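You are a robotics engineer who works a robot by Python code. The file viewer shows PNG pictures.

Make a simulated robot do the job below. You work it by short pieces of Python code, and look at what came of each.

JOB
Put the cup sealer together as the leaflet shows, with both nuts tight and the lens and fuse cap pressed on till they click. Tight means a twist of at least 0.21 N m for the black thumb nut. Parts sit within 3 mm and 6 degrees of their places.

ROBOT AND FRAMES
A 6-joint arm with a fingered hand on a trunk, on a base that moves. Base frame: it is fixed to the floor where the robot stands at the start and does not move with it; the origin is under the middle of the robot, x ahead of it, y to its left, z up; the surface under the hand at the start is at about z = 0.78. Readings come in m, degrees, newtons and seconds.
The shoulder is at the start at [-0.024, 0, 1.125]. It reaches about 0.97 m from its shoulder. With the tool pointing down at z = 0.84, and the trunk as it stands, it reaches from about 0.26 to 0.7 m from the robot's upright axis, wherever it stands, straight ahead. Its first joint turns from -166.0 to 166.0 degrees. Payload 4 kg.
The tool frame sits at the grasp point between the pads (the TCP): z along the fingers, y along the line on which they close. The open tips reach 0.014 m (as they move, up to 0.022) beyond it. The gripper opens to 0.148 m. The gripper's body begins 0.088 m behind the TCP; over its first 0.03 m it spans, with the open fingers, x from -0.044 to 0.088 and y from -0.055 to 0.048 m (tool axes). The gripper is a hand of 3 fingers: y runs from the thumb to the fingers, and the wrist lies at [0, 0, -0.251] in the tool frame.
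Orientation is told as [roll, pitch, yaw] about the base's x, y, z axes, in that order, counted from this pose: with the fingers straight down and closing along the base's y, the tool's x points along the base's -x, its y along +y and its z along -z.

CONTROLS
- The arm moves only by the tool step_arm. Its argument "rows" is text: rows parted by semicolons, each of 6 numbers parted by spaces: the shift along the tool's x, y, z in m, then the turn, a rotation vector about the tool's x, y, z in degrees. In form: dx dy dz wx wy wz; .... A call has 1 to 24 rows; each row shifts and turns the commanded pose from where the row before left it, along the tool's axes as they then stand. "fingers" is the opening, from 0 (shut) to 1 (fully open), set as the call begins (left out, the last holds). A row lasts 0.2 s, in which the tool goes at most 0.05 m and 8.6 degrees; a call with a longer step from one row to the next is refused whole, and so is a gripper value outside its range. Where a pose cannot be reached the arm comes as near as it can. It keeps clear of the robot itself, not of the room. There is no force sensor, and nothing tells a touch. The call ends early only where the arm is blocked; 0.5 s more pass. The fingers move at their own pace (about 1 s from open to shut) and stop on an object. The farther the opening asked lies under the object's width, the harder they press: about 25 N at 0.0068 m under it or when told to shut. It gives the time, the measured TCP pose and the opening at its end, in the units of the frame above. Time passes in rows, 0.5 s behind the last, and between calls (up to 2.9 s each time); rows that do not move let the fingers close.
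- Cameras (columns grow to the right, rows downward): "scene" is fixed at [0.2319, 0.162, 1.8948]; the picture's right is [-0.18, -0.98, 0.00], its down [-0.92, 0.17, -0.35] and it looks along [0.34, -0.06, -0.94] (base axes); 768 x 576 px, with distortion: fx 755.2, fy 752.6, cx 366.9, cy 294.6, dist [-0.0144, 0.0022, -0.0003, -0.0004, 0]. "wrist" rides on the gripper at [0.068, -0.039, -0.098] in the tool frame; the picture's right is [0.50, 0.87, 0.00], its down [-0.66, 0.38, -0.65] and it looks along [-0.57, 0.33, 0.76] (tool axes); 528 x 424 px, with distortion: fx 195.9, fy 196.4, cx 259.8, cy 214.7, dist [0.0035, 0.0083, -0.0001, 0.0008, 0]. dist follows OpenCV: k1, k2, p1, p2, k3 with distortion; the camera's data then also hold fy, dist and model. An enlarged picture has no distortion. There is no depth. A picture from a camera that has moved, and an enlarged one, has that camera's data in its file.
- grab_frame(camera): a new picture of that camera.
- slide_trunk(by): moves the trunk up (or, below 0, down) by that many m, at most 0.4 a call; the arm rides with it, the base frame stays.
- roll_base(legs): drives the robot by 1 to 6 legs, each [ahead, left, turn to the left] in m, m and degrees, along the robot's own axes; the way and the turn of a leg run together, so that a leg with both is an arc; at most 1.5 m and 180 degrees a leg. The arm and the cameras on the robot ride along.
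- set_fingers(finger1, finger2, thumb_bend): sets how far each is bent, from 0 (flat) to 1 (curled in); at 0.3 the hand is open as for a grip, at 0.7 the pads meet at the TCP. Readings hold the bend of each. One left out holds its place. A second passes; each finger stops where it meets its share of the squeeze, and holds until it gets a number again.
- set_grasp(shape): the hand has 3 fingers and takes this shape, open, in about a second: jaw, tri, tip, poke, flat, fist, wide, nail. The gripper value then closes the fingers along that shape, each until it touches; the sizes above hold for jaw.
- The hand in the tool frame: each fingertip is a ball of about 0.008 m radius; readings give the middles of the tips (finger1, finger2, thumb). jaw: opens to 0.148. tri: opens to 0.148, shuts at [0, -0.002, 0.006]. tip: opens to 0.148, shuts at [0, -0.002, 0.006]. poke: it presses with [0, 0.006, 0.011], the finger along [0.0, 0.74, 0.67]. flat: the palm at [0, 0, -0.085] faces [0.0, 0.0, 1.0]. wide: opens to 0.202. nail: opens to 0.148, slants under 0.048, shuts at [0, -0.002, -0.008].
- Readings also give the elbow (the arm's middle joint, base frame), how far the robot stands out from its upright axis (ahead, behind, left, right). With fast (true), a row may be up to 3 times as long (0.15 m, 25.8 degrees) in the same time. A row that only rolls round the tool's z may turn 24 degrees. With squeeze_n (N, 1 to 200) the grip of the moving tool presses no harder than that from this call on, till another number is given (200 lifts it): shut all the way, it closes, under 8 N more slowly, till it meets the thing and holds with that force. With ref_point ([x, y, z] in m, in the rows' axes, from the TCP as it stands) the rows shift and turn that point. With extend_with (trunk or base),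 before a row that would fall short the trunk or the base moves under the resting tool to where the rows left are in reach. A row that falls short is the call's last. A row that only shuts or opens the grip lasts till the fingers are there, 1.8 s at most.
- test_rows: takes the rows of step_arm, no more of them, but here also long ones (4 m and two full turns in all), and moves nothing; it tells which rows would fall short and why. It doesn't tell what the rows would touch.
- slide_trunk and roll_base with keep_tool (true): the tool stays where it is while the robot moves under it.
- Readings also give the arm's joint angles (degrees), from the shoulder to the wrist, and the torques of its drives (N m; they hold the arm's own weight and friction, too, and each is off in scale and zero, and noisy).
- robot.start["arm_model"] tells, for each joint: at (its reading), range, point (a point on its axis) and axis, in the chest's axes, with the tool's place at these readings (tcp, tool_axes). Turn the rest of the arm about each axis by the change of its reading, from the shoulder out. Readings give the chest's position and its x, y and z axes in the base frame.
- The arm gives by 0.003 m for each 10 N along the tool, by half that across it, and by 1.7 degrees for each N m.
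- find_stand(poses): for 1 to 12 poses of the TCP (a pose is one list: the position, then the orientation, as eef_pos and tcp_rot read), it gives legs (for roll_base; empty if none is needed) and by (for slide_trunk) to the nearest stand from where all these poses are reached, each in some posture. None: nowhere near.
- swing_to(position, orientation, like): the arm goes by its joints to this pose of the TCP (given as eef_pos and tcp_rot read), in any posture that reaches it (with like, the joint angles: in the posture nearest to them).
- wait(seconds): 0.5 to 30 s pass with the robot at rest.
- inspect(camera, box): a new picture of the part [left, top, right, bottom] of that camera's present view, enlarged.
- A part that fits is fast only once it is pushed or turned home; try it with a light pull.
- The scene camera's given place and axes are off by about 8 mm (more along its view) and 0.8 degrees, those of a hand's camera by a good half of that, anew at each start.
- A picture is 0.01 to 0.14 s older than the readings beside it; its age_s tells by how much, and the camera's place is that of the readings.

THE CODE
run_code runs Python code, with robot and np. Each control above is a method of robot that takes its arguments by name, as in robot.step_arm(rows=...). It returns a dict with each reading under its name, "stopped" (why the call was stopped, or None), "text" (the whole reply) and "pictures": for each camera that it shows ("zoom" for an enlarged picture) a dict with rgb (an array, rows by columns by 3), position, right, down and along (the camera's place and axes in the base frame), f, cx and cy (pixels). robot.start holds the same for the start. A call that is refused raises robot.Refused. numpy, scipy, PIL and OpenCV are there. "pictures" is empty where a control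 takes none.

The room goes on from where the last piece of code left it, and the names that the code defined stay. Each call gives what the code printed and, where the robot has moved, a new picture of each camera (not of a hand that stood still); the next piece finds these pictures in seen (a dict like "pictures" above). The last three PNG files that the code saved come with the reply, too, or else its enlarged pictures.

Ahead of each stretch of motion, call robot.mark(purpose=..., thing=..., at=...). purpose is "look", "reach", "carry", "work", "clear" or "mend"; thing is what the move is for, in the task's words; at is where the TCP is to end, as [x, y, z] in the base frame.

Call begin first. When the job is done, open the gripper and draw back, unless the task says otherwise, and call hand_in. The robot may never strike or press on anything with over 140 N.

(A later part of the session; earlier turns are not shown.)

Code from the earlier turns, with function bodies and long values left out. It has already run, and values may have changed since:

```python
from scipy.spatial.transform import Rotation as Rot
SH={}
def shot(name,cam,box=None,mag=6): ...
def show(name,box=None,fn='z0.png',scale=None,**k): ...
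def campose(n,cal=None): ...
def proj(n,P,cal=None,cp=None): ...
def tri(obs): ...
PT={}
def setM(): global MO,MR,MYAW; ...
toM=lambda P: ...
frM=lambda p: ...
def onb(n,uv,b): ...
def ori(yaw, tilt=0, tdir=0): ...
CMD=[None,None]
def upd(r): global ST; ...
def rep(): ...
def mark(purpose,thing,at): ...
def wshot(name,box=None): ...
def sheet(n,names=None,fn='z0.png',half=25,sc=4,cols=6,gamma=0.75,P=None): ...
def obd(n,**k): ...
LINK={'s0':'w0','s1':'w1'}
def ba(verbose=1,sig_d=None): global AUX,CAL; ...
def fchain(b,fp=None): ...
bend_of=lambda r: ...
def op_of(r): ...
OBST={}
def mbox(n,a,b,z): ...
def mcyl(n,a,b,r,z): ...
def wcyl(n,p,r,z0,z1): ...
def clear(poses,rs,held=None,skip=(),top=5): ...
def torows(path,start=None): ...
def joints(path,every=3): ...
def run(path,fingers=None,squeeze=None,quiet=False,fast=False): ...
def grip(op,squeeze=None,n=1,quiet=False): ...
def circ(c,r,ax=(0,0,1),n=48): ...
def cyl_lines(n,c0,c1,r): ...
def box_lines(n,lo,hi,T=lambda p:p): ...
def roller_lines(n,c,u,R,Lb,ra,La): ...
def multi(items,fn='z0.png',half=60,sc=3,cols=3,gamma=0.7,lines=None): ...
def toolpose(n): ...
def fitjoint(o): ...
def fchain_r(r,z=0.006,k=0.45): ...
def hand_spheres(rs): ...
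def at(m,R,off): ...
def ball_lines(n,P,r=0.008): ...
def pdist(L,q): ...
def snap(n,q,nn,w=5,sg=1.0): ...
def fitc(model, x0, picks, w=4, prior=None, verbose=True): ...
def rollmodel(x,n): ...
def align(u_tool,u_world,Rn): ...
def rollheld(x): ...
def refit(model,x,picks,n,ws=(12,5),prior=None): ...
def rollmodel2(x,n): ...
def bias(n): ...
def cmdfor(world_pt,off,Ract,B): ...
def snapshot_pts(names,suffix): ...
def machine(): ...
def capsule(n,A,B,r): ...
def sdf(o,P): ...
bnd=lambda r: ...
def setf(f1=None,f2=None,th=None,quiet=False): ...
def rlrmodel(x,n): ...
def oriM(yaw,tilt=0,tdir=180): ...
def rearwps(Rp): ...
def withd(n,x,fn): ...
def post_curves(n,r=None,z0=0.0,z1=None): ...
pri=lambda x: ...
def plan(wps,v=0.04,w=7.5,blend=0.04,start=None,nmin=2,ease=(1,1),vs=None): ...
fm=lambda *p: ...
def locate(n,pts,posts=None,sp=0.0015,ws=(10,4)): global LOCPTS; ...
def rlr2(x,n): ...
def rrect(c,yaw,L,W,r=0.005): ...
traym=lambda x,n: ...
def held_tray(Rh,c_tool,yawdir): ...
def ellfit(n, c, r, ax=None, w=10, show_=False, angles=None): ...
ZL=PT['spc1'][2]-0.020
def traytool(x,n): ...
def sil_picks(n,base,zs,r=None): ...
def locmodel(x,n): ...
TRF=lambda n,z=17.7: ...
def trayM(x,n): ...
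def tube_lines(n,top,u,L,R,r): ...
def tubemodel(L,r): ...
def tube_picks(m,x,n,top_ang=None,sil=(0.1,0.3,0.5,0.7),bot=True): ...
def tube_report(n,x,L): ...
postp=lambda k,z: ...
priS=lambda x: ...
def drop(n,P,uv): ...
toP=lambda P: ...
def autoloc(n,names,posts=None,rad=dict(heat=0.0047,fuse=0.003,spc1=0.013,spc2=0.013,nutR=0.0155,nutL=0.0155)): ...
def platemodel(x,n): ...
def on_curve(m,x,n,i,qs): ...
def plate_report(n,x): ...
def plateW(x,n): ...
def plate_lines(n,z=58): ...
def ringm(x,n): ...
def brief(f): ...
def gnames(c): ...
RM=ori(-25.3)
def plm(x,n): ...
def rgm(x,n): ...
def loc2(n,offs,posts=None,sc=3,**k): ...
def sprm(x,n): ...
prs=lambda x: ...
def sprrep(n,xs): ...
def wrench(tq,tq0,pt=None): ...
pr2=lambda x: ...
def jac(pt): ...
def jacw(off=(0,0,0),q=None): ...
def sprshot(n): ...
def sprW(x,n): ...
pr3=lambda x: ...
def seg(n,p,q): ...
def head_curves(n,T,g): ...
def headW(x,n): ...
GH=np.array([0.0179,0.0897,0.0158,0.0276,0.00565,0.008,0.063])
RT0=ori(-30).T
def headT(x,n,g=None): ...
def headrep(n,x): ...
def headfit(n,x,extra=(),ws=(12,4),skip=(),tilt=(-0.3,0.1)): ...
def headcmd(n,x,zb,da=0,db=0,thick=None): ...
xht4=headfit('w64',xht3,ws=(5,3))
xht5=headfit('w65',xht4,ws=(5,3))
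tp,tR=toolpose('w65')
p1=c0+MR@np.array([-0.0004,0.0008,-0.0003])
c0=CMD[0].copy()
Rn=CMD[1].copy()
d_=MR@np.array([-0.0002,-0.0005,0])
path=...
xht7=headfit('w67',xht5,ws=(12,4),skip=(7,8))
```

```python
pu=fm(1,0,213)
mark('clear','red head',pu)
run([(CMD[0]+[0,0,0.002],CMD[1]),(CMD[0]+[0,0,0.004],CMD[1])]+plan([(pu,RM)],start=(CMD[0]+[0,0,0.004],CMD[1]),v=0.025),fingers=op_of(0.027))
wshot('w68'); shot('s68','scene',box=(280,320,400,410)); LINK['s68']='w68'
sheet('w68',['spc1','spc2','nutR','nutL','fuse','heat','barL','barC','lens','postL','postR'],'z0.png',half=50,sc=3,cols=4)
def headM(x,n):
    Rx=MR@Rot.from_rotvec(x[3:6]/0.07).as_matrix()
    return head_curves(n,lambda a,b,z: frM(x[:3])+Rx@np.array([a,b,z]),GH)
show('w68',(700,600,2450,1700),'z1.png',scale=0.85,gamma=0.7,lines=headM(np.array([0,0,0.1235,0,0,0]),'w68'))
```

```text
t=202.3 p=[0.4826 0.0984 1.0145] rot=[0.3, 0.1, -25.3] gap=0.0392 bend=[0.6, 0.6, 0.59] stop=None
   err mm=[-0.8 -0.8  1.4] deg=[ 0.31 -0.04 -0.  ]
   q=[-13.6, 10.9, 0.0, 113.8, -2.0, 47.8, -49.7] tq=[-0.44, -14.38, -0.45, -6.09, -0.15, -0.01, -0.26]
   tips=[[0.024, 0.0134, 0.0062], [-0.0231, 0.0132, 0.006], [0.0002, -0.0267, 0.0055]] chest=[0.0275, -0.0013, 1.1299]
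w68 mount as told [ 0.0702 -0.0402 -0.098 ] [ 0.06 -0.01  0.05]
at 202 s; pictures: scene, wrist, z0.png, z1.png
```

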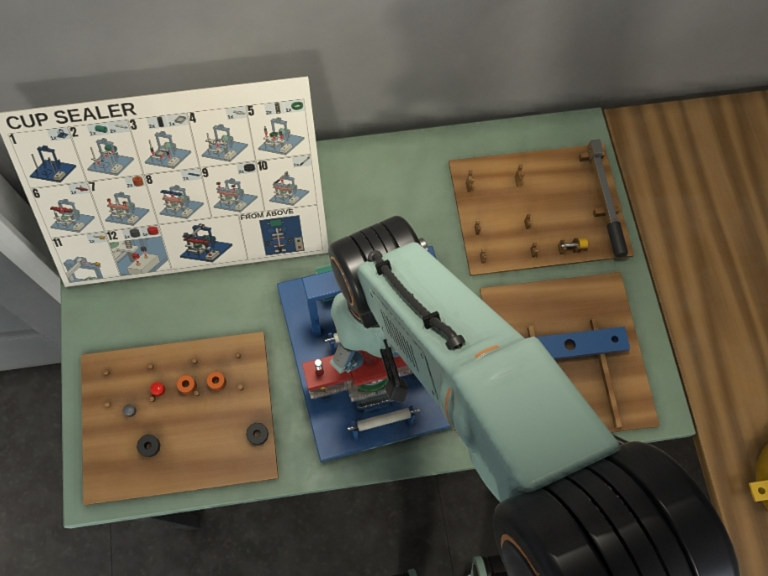

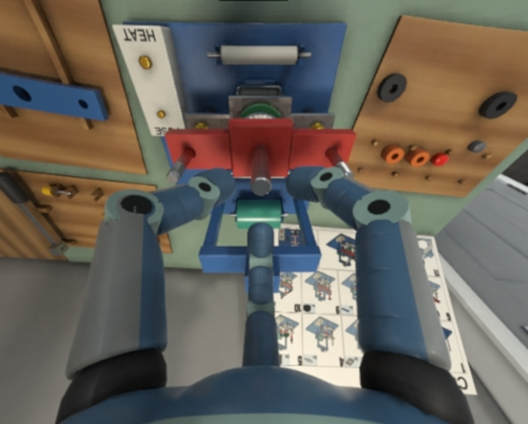

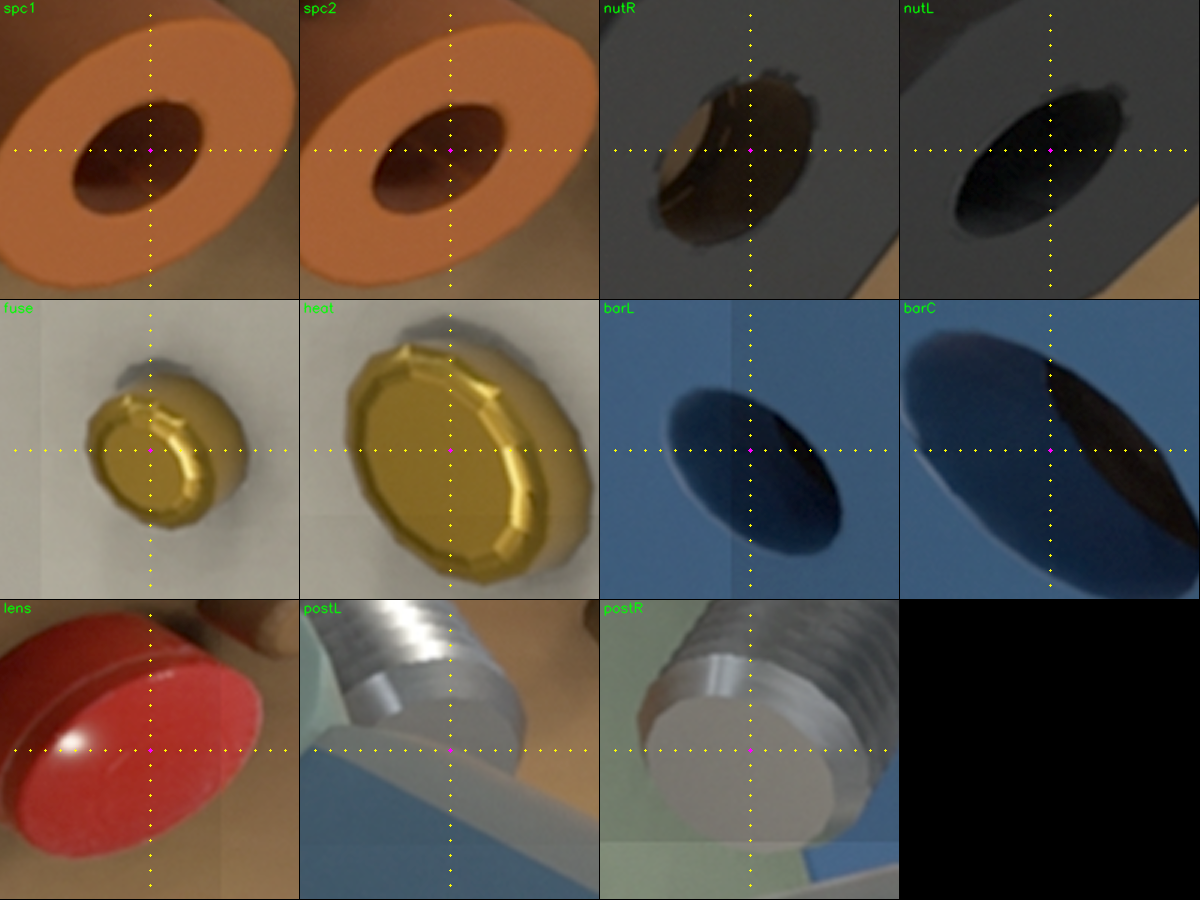

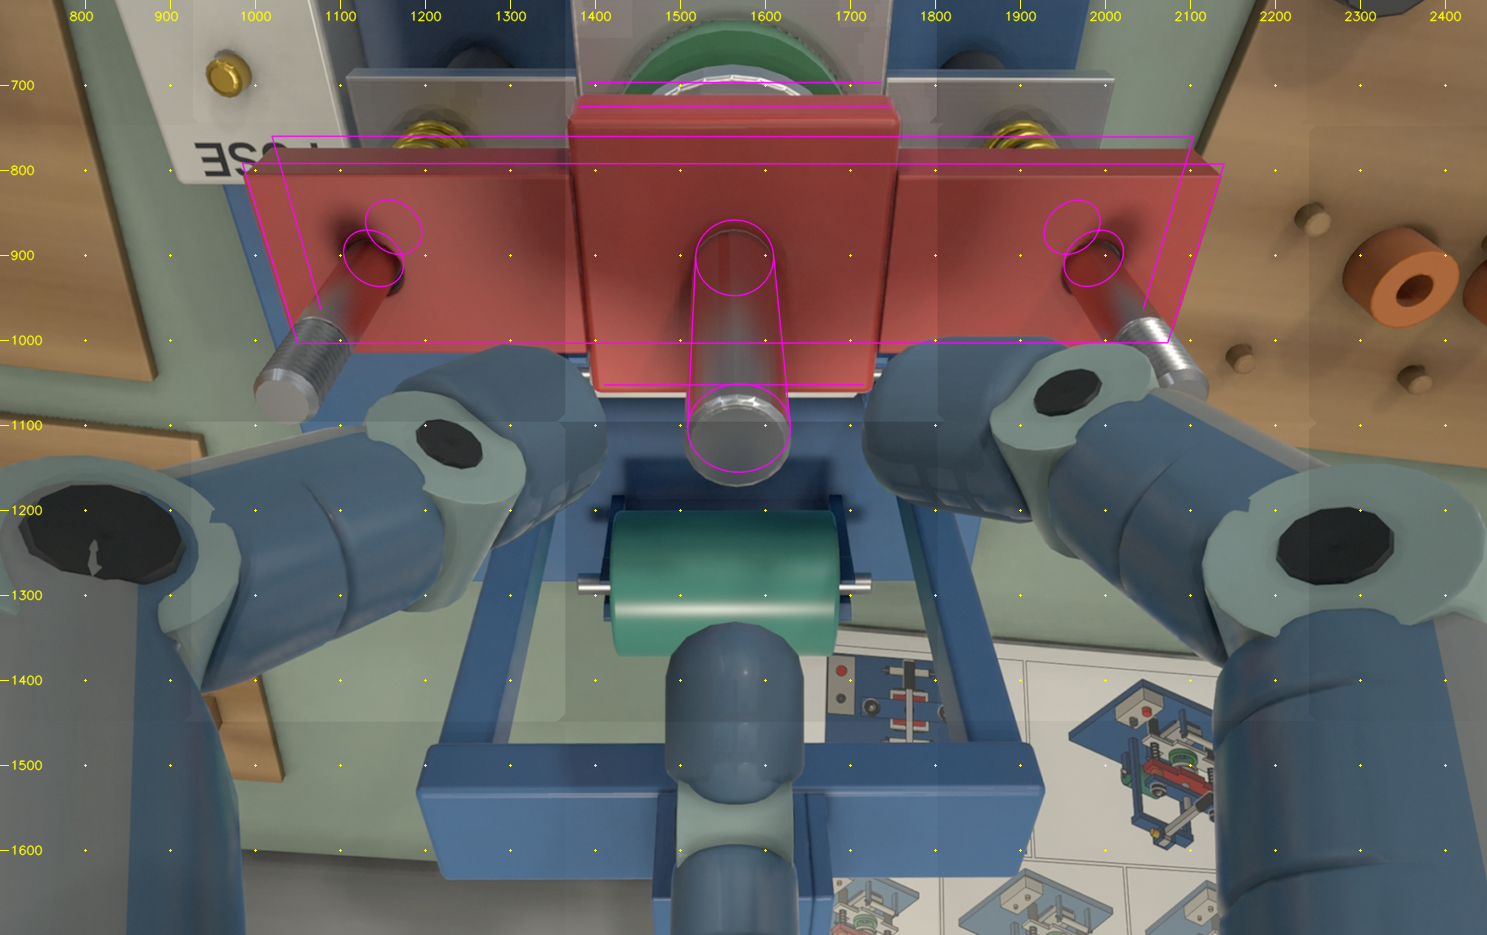

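```python
loc2('w68',dict(spc1=(-12,8),spc2=(-10,9),nutR=(-14,11),nutL=(-11,13),fuse=(-5,15),heat=(-11,17),barL=(5,21),barC=(5,17),lens=(-11,11),postR=(-10,24)),posts=None)
x_=np.array([0.0008,0,0.1235,0,0,0]); M_=headM(x_,'w68'); pk=[]
for i,ts in ((0,(0.04,0.12,0.2,0.28,0.72,0.8,0.88,0.96)),(4,(0.04,0.12,0.2,0.27,0.73,0.8,0.88,0.96)),(2,(0.15,0.45,0.75)),(3,(0.15,0.45,0.75)),(15,(0.1,0.5,0.9)),(1,(0.15,0.2,0.25)),(14,(0.1,0.9))):
    pk+=[(i,tuple(M_[i][0]*(1-t)+M_[i][-1]*t)) for t in ts]
xhm=refit(headM,x_,pk,'w68',ws=(9,4),prior=lambda x:np.r_[x[1]/0.0005,x[4]/0.001])[0]
show('w68',(900,650,2250,1200),'z1.png',scale=1.1,gamma=0.7,lines=headM(xhm,'w68'))
show('s68',(1750,2020,2200,2380),'z2.png',scale=2.5,gamma=0.7,lines=headM(xhm,'s68'))
```

```text
fit [-1.19  0.78 -0.02 -0.79 -0.86 -0.8   4.95] sd [0.2  0.16 0.12 0.47 1.08 0.3  0.05] 
  res [ 0.2  0.2 -0.2 -0.3  0.2  0.5  0.1 -0.4 -0.1  0.5  2.1  1.4 -1.1 -1.3 -0.2  0.   0.  -0.5 -0.5 -0.4 -0.8  0.5 -0.  -0.3 -0.3 -0.3  0. ]
bias vs cmd [-1.98 -0.03  1.41] [ 0.27 -0.09 -0.05]
fit [  0.73  -0.26 124.68   1.41  -0.44   0.41] sd [0.07 0.35 0.15 0.59 0.32 0.2 ] 
  res [-0.2 -0.2 -0.5  4.   3.9 -0.6 -0.9 -0.9 -0.1 -0.1 -0.6 -0.1  0.  -0.5 -0.  -0.  -0.3  0.2  0.7 -0.4 -0.   0.2 -0.6  0.6 -0.2  0.1 -0.1 -4.1  3.1  2.1 -0.5
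 -0.4]
at 202 s; pictures: z1.png, z2.png
```

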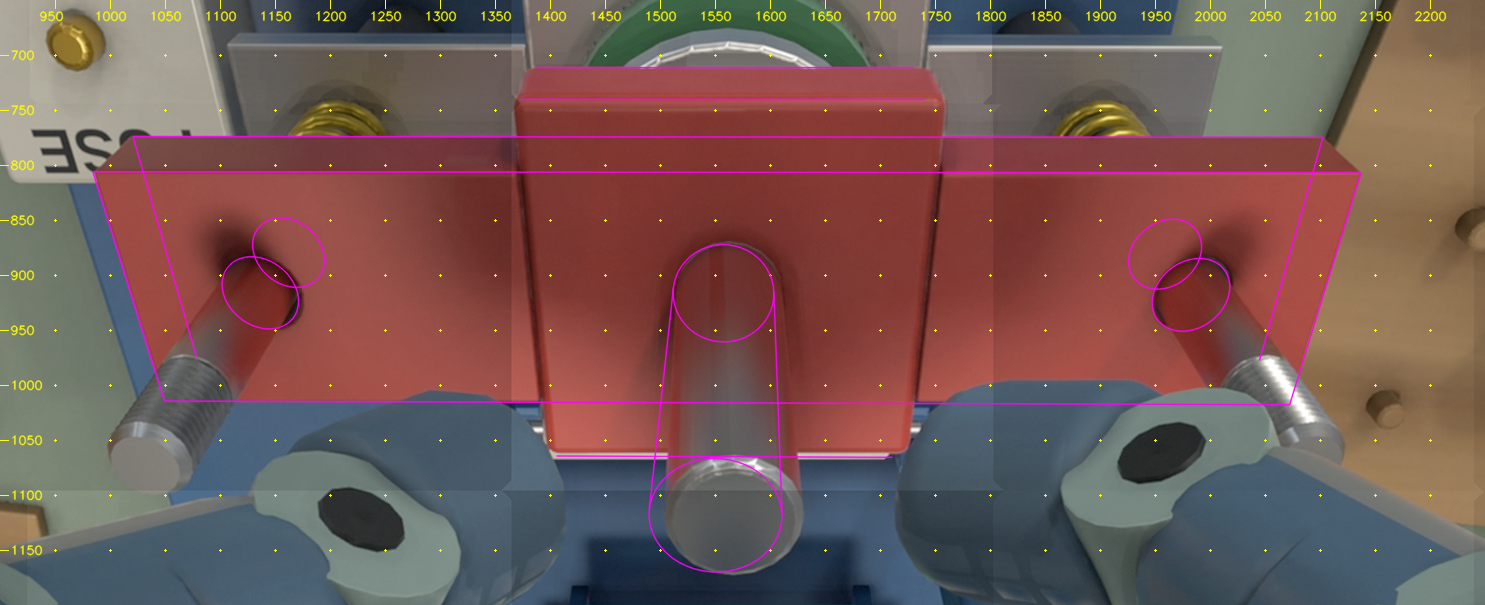

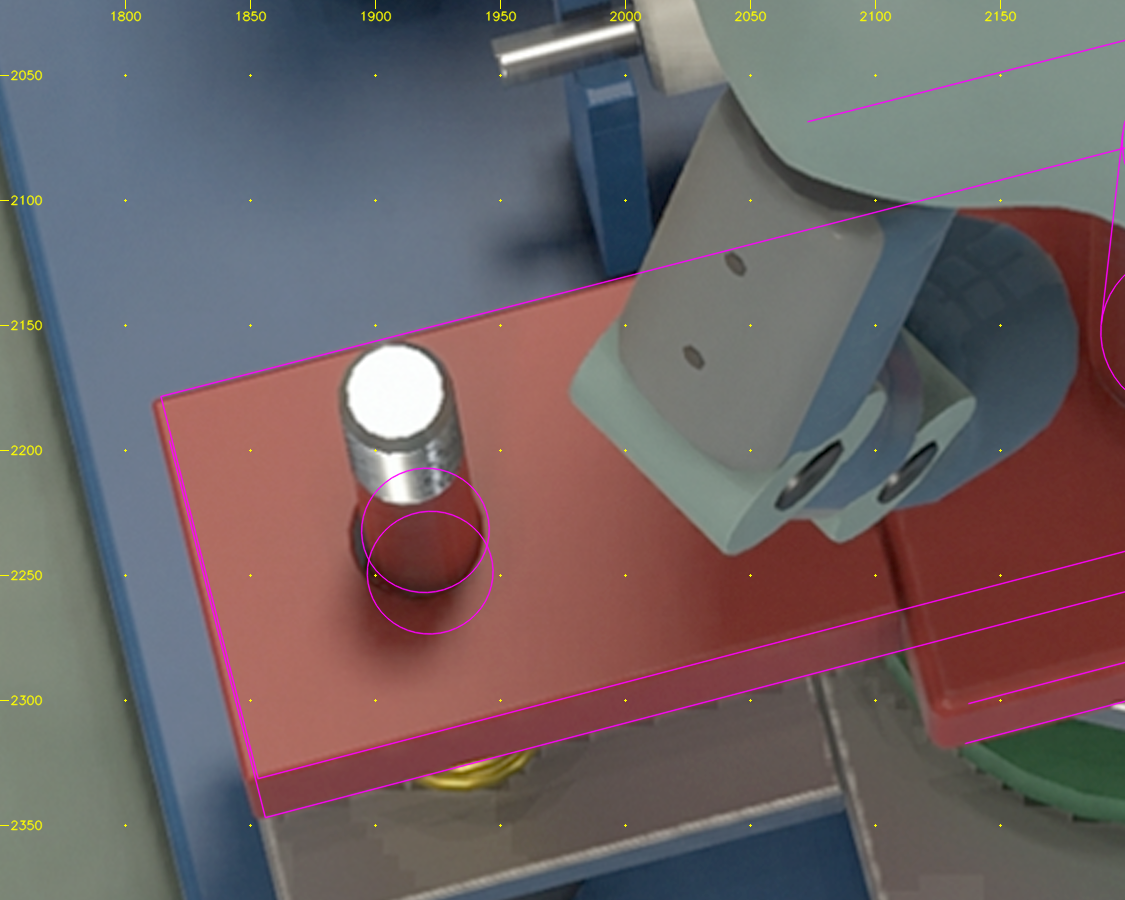

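```python
def ringl(n,c,R=0.00763,w=0.0014):
    C,Rc=campose(n); P=circ(c,R,(0,0,1),n=96); uv=proj(n,P); rad=w*SH[n]['f']/((P-C)@Rc[:,2])
    t=np.gradient(uv,axis=0); t/=np.linalg.norm(t,axis=1)[:,None]; nn=np.c_[t[:,1],-t[:,0]]
    if np.sum((uv-uv.mean(0))*nn)<0: nn=-nn
    return [uv+nn*rad[:,None],uv-nn*rad[:,None]]
show('w60',(2180,730,2520,1000),'z0.png',scale=3,gamma=0.7,lines=ringl('w60',postp('postL',106.6))+ringl('w60',postp('postL',59.4))[:1])
show('w64',(1090,680,1320,900),'z1.png',scale=4,gamma=0.7,lines=ringl('w64',postp('postR',106.6))+ringl('w64',postp('postR',59.4))[:1])
```

```text
at 202 s; pictures: z0.png, z1.png
```

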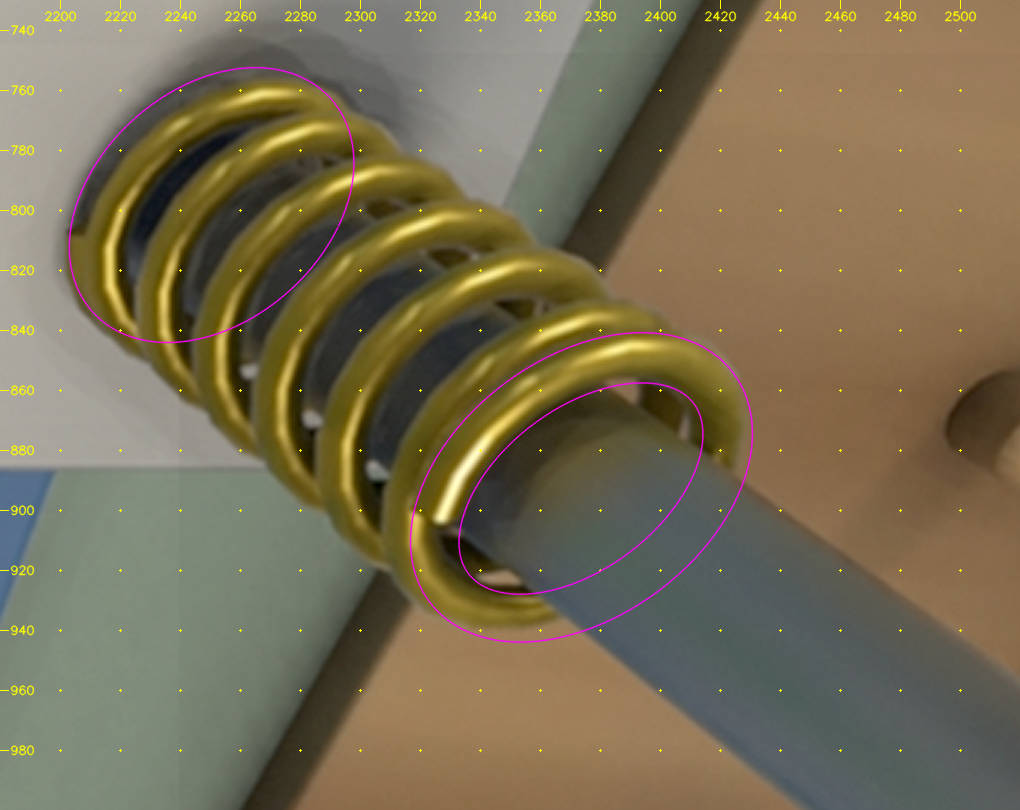

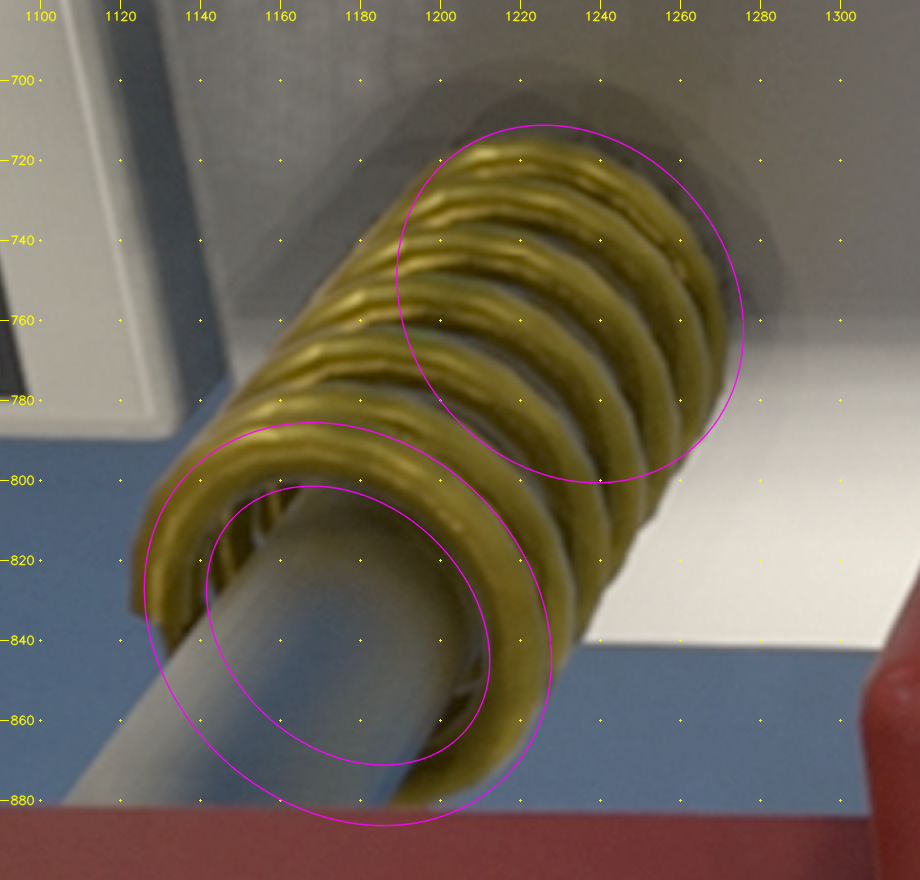

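```python
mbox('headW',(-18,18),(-90,90),(108,124.3)); mbox('headB',(-28,28),(-28,28),(87,124.3)); mcyl('plunger',0,0,8,(124,187.5))
show('w44',(950,380,2750,1150),'z0.png',scale=0.85,gamma=0.7)
show('s60',(560,2150,1660,2800),'z1.png',scale=1.35,gamma=0.7)
show('w46',(1900,420,2800,1150),'z2.png',scale=1.5,gamma=0.7)
```

```text
at 202 s; pictures: z0.png, z1.png, z2.png
```

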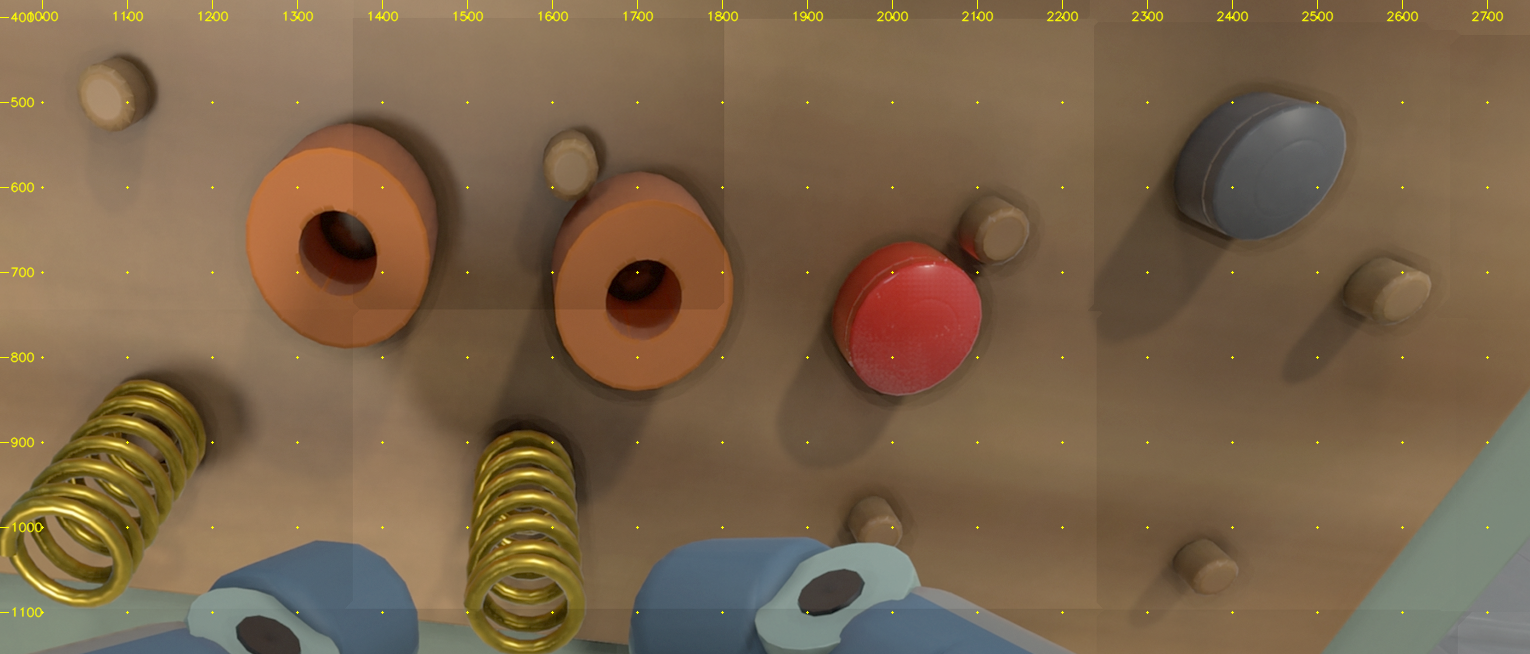

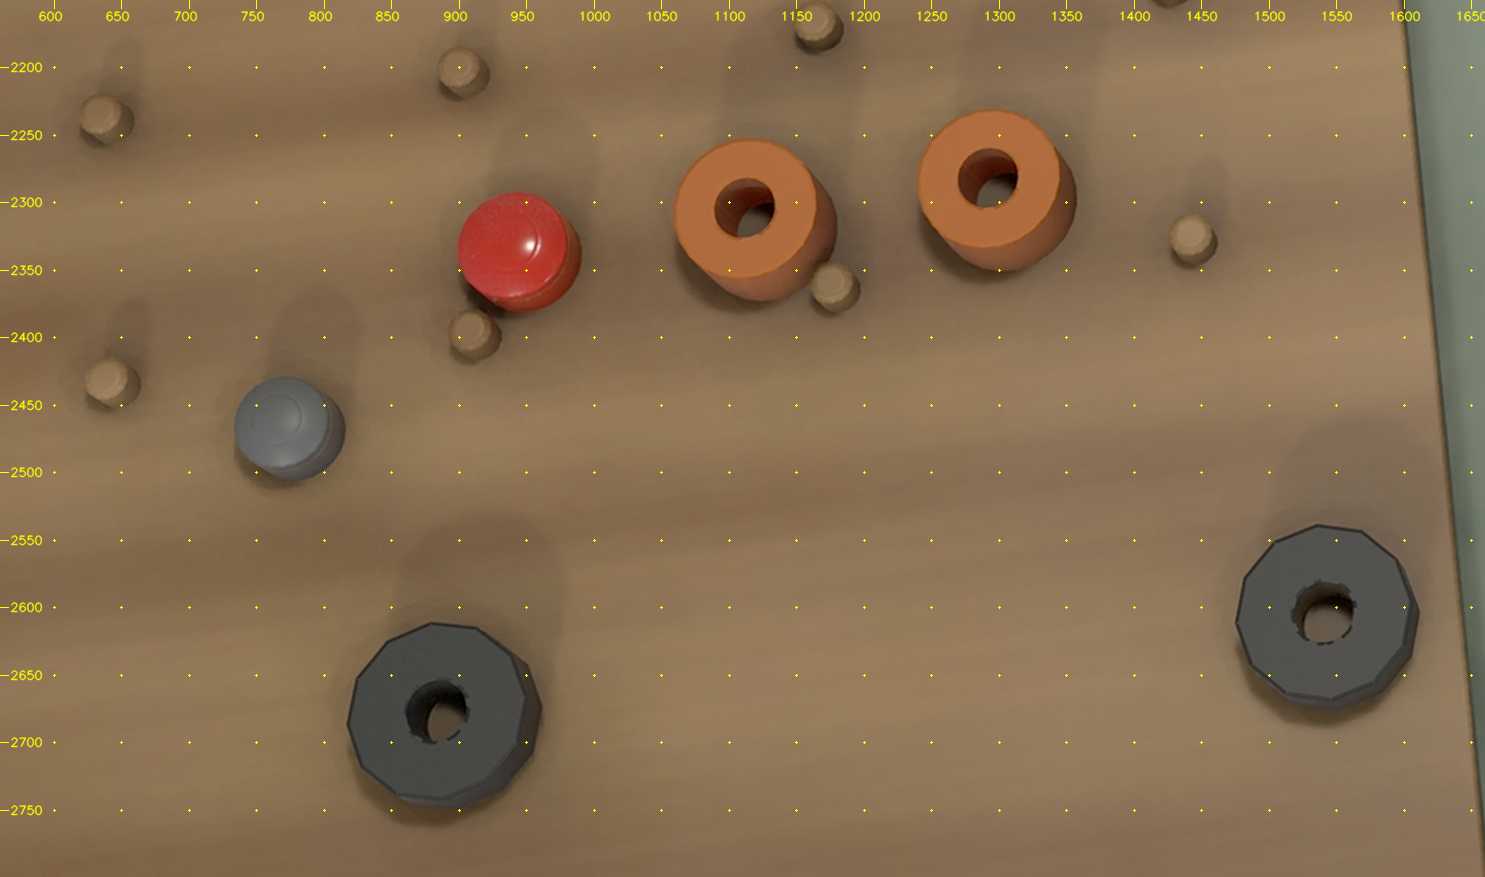

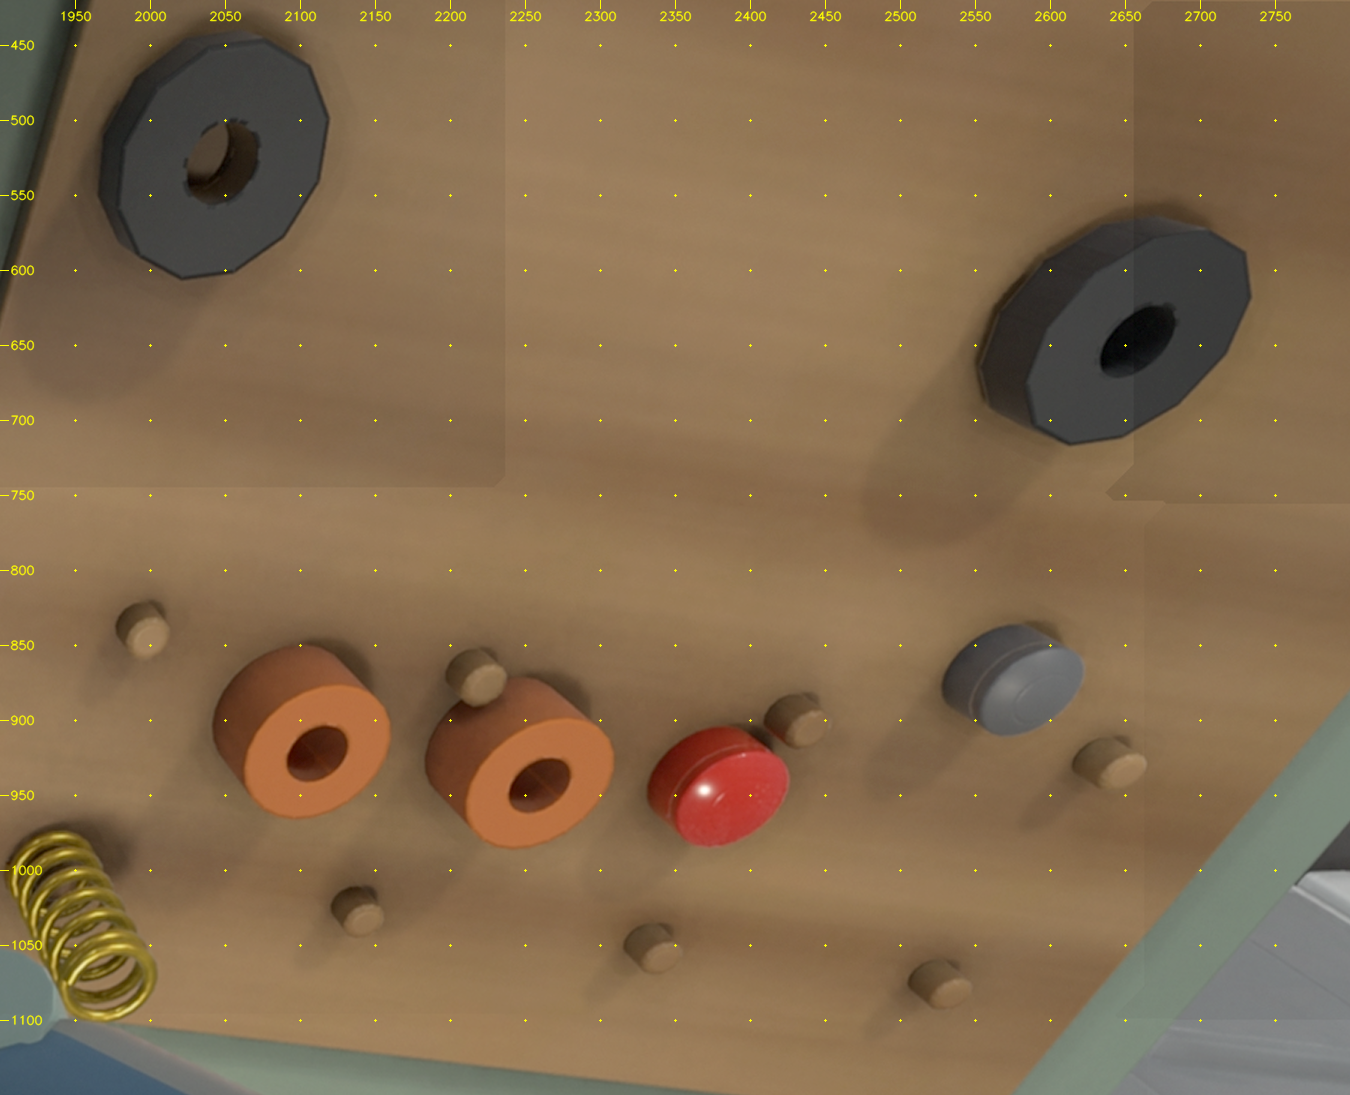

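```python
for k_,a_,b_ in (('peg1',(1441,2324),(1997,845)),('peg2',(1176,2360),(2220,876)),('peg3',(909,2395),(2435,904)),('peg4',(639,2431),(2645,932)),('peg6',(1164,2166),(2141,1032)),('peg7',(900,2201),(2339,1056)),('fcap',(764,2460),(2589,885))):
    P_=tri({'s60':a_,'w46':b_}); PT[k_]=P_; print(k_,P_.round(4),(proj('s60',P_)-a_).round(1),(proj('w46',P_)-b_).round(1))
for k_ in ('peg1','peg2','peg3','peg4','peg6','peg7'): wcyl(k_,PT[k_],0.0043,ZL,PT[k_][2])
wcyl('peg5',np.array([0.5589,0.2888,0.797]),0.0043,ZL,0.797); wcyl('fcap',PT['fcap'],0.009,ZL,PT['fcap'][2])
for nm in ('spc1','spc2'):
  pg=PT[nm]+[0,0,-0.0045+0.006]
  for yw in (-55,-40,-25,-15,-5,10,25):
    print(nm,yw,end=' '); clear([(pg,ori(yw))],0.0275,skip=(nm,'table')+(('spc1',) if nm=='spc2' else ()),top=3)
for k_ in ('postL','postR'):
    clear([(postp(k_,z),RM) for z in (200,170,146)],0.0275,skip=(k_,),top=4)
```

```text
peg1 [0.5086 0.291  0.7939] [-0.1 -0.4] [ 0.2 -0.4]
peg2 [0.5112 0.3567 0.7947] [-0.1 -1. ] [ 0.5 -0.9]
peg3 [0.5141 0.4227 0.7942] [-0.2 -0.1] [ 0.  -0.1]
peg4 [0.5168 0.4889 0.7944] [-0.2  0.2] [-0.1  0.2]
peg6 [0.561  0.3544 0.795 ] [-0.1 -0.2] [ 0.1 -0.2]
peg7 [0.5639 0.4206 0.7946] [-0.1 -0.4] [ 0.2 -0.2]
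fcap [0.5027 0.4575 0.8006] [-0.2 -0.5] [ 0.3 -0.4]
spc1 -55 clear: [('spc2', np.float64(-8.5), 'f12', 0), ('peg2', np.float64(2.9), 'f12', 0), ('peg1', np.float64(10.4), 'th2', 0)]
spc1 -40 clear: [('spc2', np.float64(-2.8), 'f12', 0), ('peg2', np.float64(1.7), 'f12', 0), ('peg1', np.float64(5.3), 'th2', 0)]
spc1 -25 clear: [('peg1', np.float64(3.0), 'th2', 0), ('peg2', np.float64(3.6), 'f12', 0), ('spc2', np.float64(5.0), 'f12', 0)]
spc1 -15 clear: [('peg1', np.float64(3.3), 'th2', 0), ('peg2', np.float64(6.8), 'f12', 0), ('spc2', np.float64(10.5), 'f12', 0)]
spc1 -5 clear: [('peg1', np.float64(5.1), 'th2', 0), ('peg2', np.float64(10.7), 'f12', 0), ('peg6', np.float64(11.5), 'f22', 0)]
spc1 10 clear: [('spc2', np.float64(9.1), 'f22', 0), ('peg6', np.float64(10.0), 'f22', 0), ('peg1', np.float64(10.1), 'th2', 0)]
spc1 25 clear: [('spc2', np.float64(1.0), 'f22', 0), ('peg6', np.float64(12.5), 'f22', 0), ('peg5', np.float64(14.0), 'th2', 0)]
spc2 -55 clear: [('lens', np.float64(0.3), 'f12', 0), ('peg2', np.float64(3.1), 'th2', 0), ('peg6', np.float64(3.9), 'f22', 0)]
spc2 -40 clear: [('peg2', np.float64(3.2), 'th2', 0), ('lens', np.float64(4.0), 'f12', 0), ('peg6', np.float64(4.8), 'f22', 0)]
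spc2 -25 clear: [('peg2', np.float64(5.0), 'th2', 0), ('peg6', np.float64(9.1), 'f22', 0), ('lens', np.float64(10.5), 'f12', 0)]
spc2 -15 clear: [('peg2', np.float64(7.1), 'th2', 0), ('peg6', np.float64(13.1), 'f22', 0), ('lens', np.float64(15.5), 'f12', 0)]
spc2 -5 clear: [('peg2', np.float64(9.5), 'th2', 0), ('peg6', np.float64(17.5), 'f22', 0), ('lens', np.float64(20.3), 'f12', 0)]
spc2 10 clear: [('peg2', np.float64(13.5), 'th2', 0), ('lens', np.float64(13.6), 'f22', 0), ('peg6', np.float64(23.6), 'th2', 0)]
spc2 25 clear: [('lens', np.float64(6.5), 'f22', 0), ('peg2', np.float64(10.3), 'f12', 0), ('peg6', np.float64(16.9), 'th2', 0)]
clear: [('headW', np.float64(7.7), 'th2', 2), ('headB', np.float64(15.7), 'th2', 2), ('plunger', np.float64(18.0), 'th0', 2), ('beam', np.float64(19.8), 'f20', 2)]
clear: [('headW', np.float64(7.7), 'f12', 2), ('headB', np.float64(15.7), 'f12', 2), ('plunger', np.float64(18.0), 'f10', 2), ('beam', np.float64(19.8), 'f20', 2)]
at 202 s; pictures: none, as the robot has not moved
```

```python
Rs=ori(-5)
pg=PT['spc1']+[0.0003,-0.0003,-0.0045+0.006]
wps=[(np.array([0.505,0.255,1.013]),Rs,0.075),(pg+[0,0,0.085],Rs,0.05),(pg+[0,0,0.028],Rs)]
path=plan(wps,v=0.044)
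print(len(path)); clear(path,0.0275,top=5); joints(path)
mark('reach','orange spacer',pg)
run(path)
wshot('w69',box=(90,30,440,300))
def spcW(x,n):
    return cyl_lines(n,np.r_[x[:2],x[2]-0.020],x[:3],x[3])+[proj(n,circ(x[:3],x[4]))]
show('w69',(1350,800,1800,1250),'z1.png',scale=2,gamma=0.7,lines=spcW(np.r_[PT['spc1'],0.013,0.0057],'w69'))
```

```text
10
clear: [('plunger', np.float64(11.6), 'th2', 0), ('spc1', np.float64(19.9), 'th2', 9), ('postL', np.float64(23.5), 'f12', 1), ('spc2', np.float64(26.5), 'f12', 9), ('clevis', np.float64(28.1), 'f21', 0)]
10 rows; q end [-35.  45.  89.  -7.  40. -45.] min [-35.  12.  89.  -7.  40. -50.] max [-16.  45. 112.  -3.  52. -45.] maxstep [4. 5. 4. 1. 3. 2.] err 0.0
t=204.7 p=[0.5209 0.3238 0.8393] rot=[-0.1, 0.0, -5.1] gap=0.0392 bend=[0.6, 0.6, 0.59] stop=None
   err mm=[-1.4  0.   1.2] deg=[-0.1   0.01 -0.1 ]
   q=[-34.8, 44.8, 0.0, 89.3, -6.8, 40.0, -45.0] tq=[-0.44, -22.92, -0.47, -5.14, -0.11, -0.14, -0.22]
   tips=[[0.024, 0.0134, 0.0062], [-0.0231, 0.0132, 0.006], [0.0002, -0.0267, 0.0055]] chest=[0.0275, -0.0012, 1.1299]
w69 mount as told [ 0.07   -0.0398 -0.0989] [-0.08  0.06  0.03]
at 205 s; pictures: scene, wrist, z1.png
```

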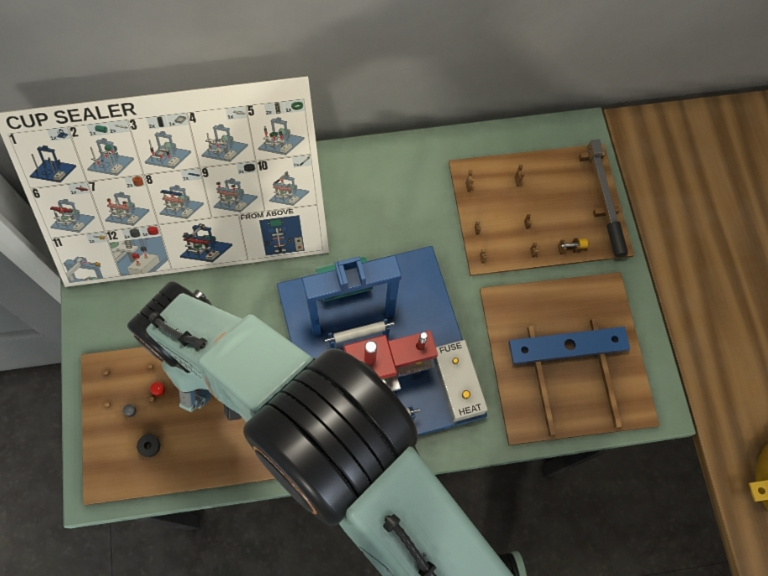

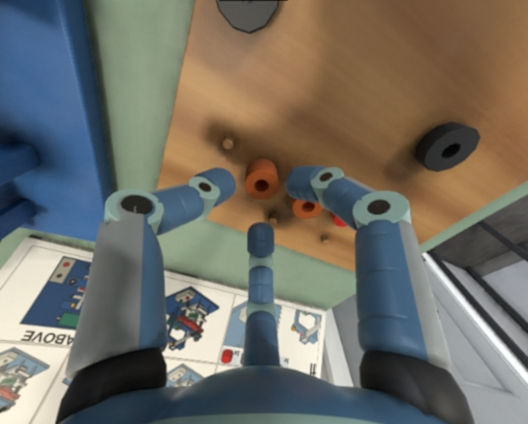

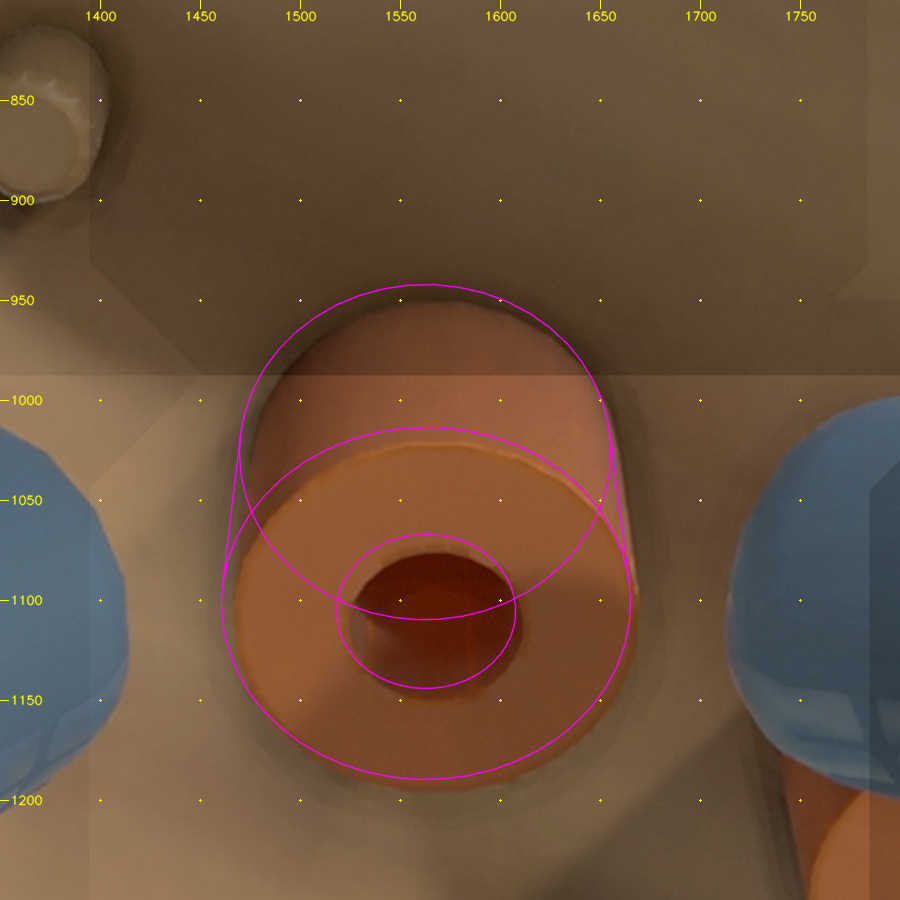

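```python
pg2=pg+np.array([0.0010,0.0009,0])
run(plan([(pg2,Rs)],v=0.016),quiet=True)
grip(0,squeeze=10)
wshot('w70',box=(130,60,400,330))
def spcT(x,n):
    tp,tR=toolpose(n); top=tp+tR@(RT0@x[:3]); u=tR@RT0@np.array([x[3]/0.02,x[4]/0.02,1]); u/=np.linalg.norm(u)
    return cyl_lines(n,top-0.020*u,top,SPG[0])+[proj(n,circ(top,SPG[1],u))]
SPG=[0.0129,0.00555]
xsp=np.array([0,0,-0.0015,0,0])
show('w70',(1350,950,1800,1400),'z1.png',scale=2,gamma=0.7,lines=spcT(xsp,'w70'))
```

```text
t=207.6 p=[0.5218 0.3235 0.8106] rot=[0.0, 0.0, -5.1] gap=0.0202 bend=[0.65, 0.65, 0.64] stop=None
   err mm=[-1.5 -1.2  0.5] deg=[-0.  -0.  -0.1]
   q=[-34.5, 48.2, 0.0, 88.0, -7.1, 37.7, -44.9] tq=[-1.07, -22.3, -0.53, -4.97, -0.12, 0.0, -0.22]
   tips=[[0.0156, 0.0089, 0.0057], [-0.017, 0.0087, 0.0062], [0.0001, -0.0183, 0.0064]] chest=[0.0274, -0.0013, 1.1299]
w70 mount as told [ 0.0684 -0.0386 -0.0969] [ 0.07 -0.02  0.07]
at 208 s; pictures: scene, wrist, z1.png
```

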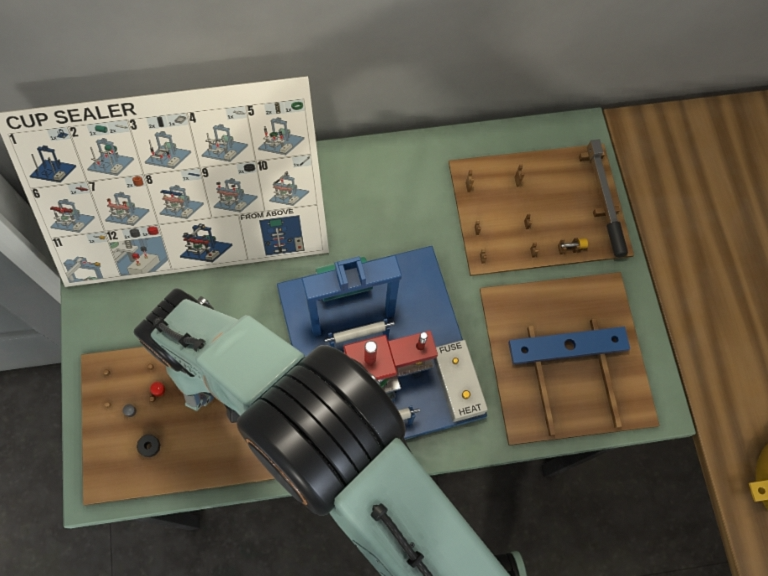

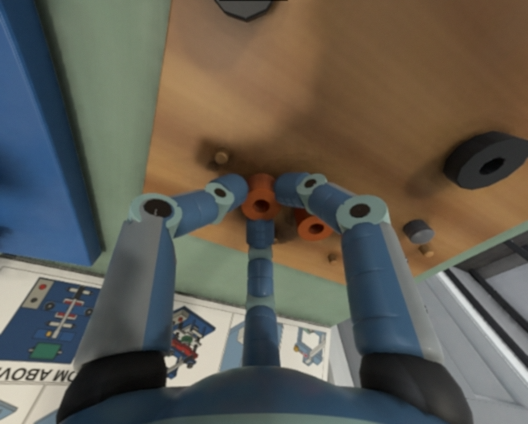

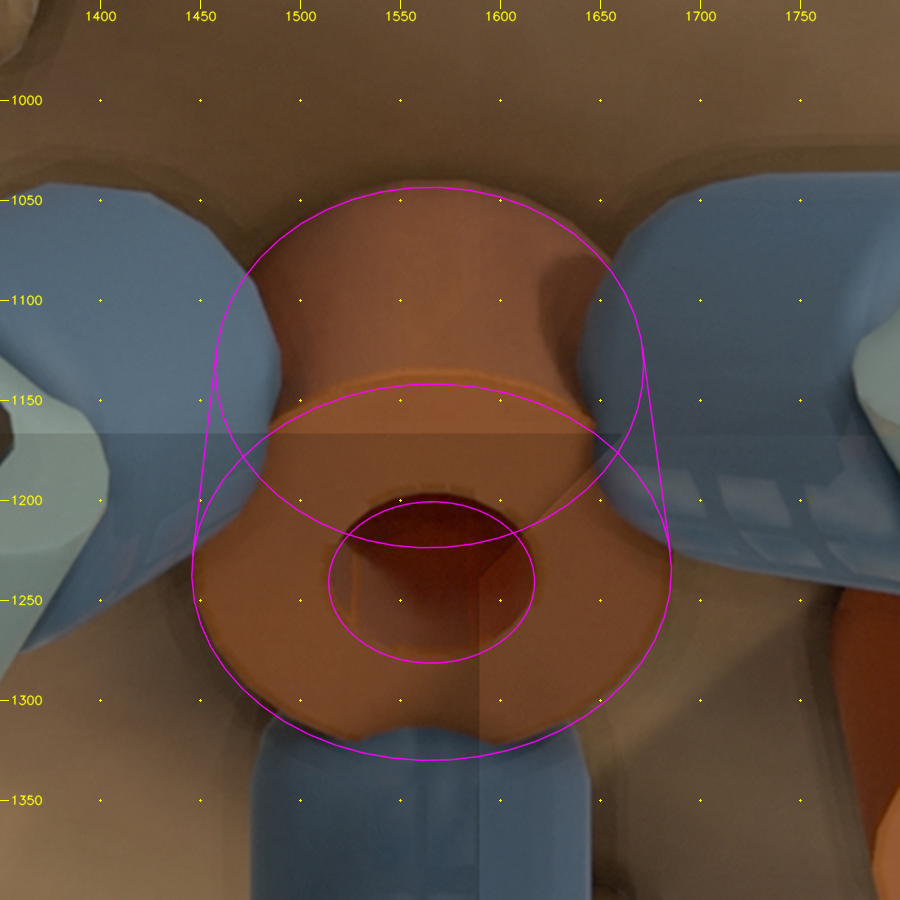

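```python
OBST.pop('spc1',None)
heldS=np.array([[0,0,0.0115,0.0155]])
pe=postp('postL',175.7+5+21.7)+np.array([0.0016,0.0007,0])
wps=[(CMD[0]+[0,0,0.11],Rs,0.06),(np.array([0.495,0.235,1.035]),RM,0.05),(pe+[0,0,0.028],RM,0.02),(pe,RM)]
path=plan(wps,v=0.042,vs=[0.04,0.045,0.035,0.014])
print(len(path)); clear(path,0.018,held=heldS,top=5); joints(path)
mark('carry','orange spacer',postp('postL',146))
run(path)
wshot('w71')
sheet('w71',['spc2','nutR','nutL','fuse','heat','barL','lens','postR','peg1','fcap'],'z0.png',half=50,sc=3,cols=5)
show('w71',(1350,850,1800,1400),'z1.png',scale=2,gamma=0.7,lines=spcT(xsp,'w71'))
```

```text
11
clear: [('postL', np.float64(-0.1), 'held', 10), ('table', np.float64(15.3), 'held', 0), ('spc2', np.float64(15.7), 'held', 0), ('peg2', np.float64(21.3), 'held', 0), ('peg1', np.float64(23.9), 'held', 0)]
11 rows; q end [-23.  15. 111.  -4.  47. -39.] min [-35.  13.  88.  -7.  39. -45.] max [-23.  47. 111.  -4.  54. -34.] maxstep [3. 6. 5. 0. 3. 4.] err 0.0
t=210.0 p=[0.4775 0.1699 1.0017] rot=[0.1, 0.0, -25.5] gap=0.0201 bend=[0.65, 0.65, 0.64] stop=None
   err mm=[-0.8  0.3 -0.8] deg=[ 0.09 -0.04 -0.2 ]
   q=[-22.8, 14.5, 0.0, 111.2, -3.8, 47.2, -39.3] tq=[-0.49, -15.97, -0.4, -5.91, -0.14, -0.12, -0.19]
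   tips=[[0.0156, 0.0089, 0.0057], [-0.015, 0.0087, 0.0056], [0.0001, -0.0183, 0.0064]] chest=[0.0276, -0.0012, 1.1299]
w71 mount as told [ 0.0684 -0.0406 -0.0982] [-0.05 -0.01 -0.08]
at 210 s; pictures: scene, wrist, z0.png, z1.png
```

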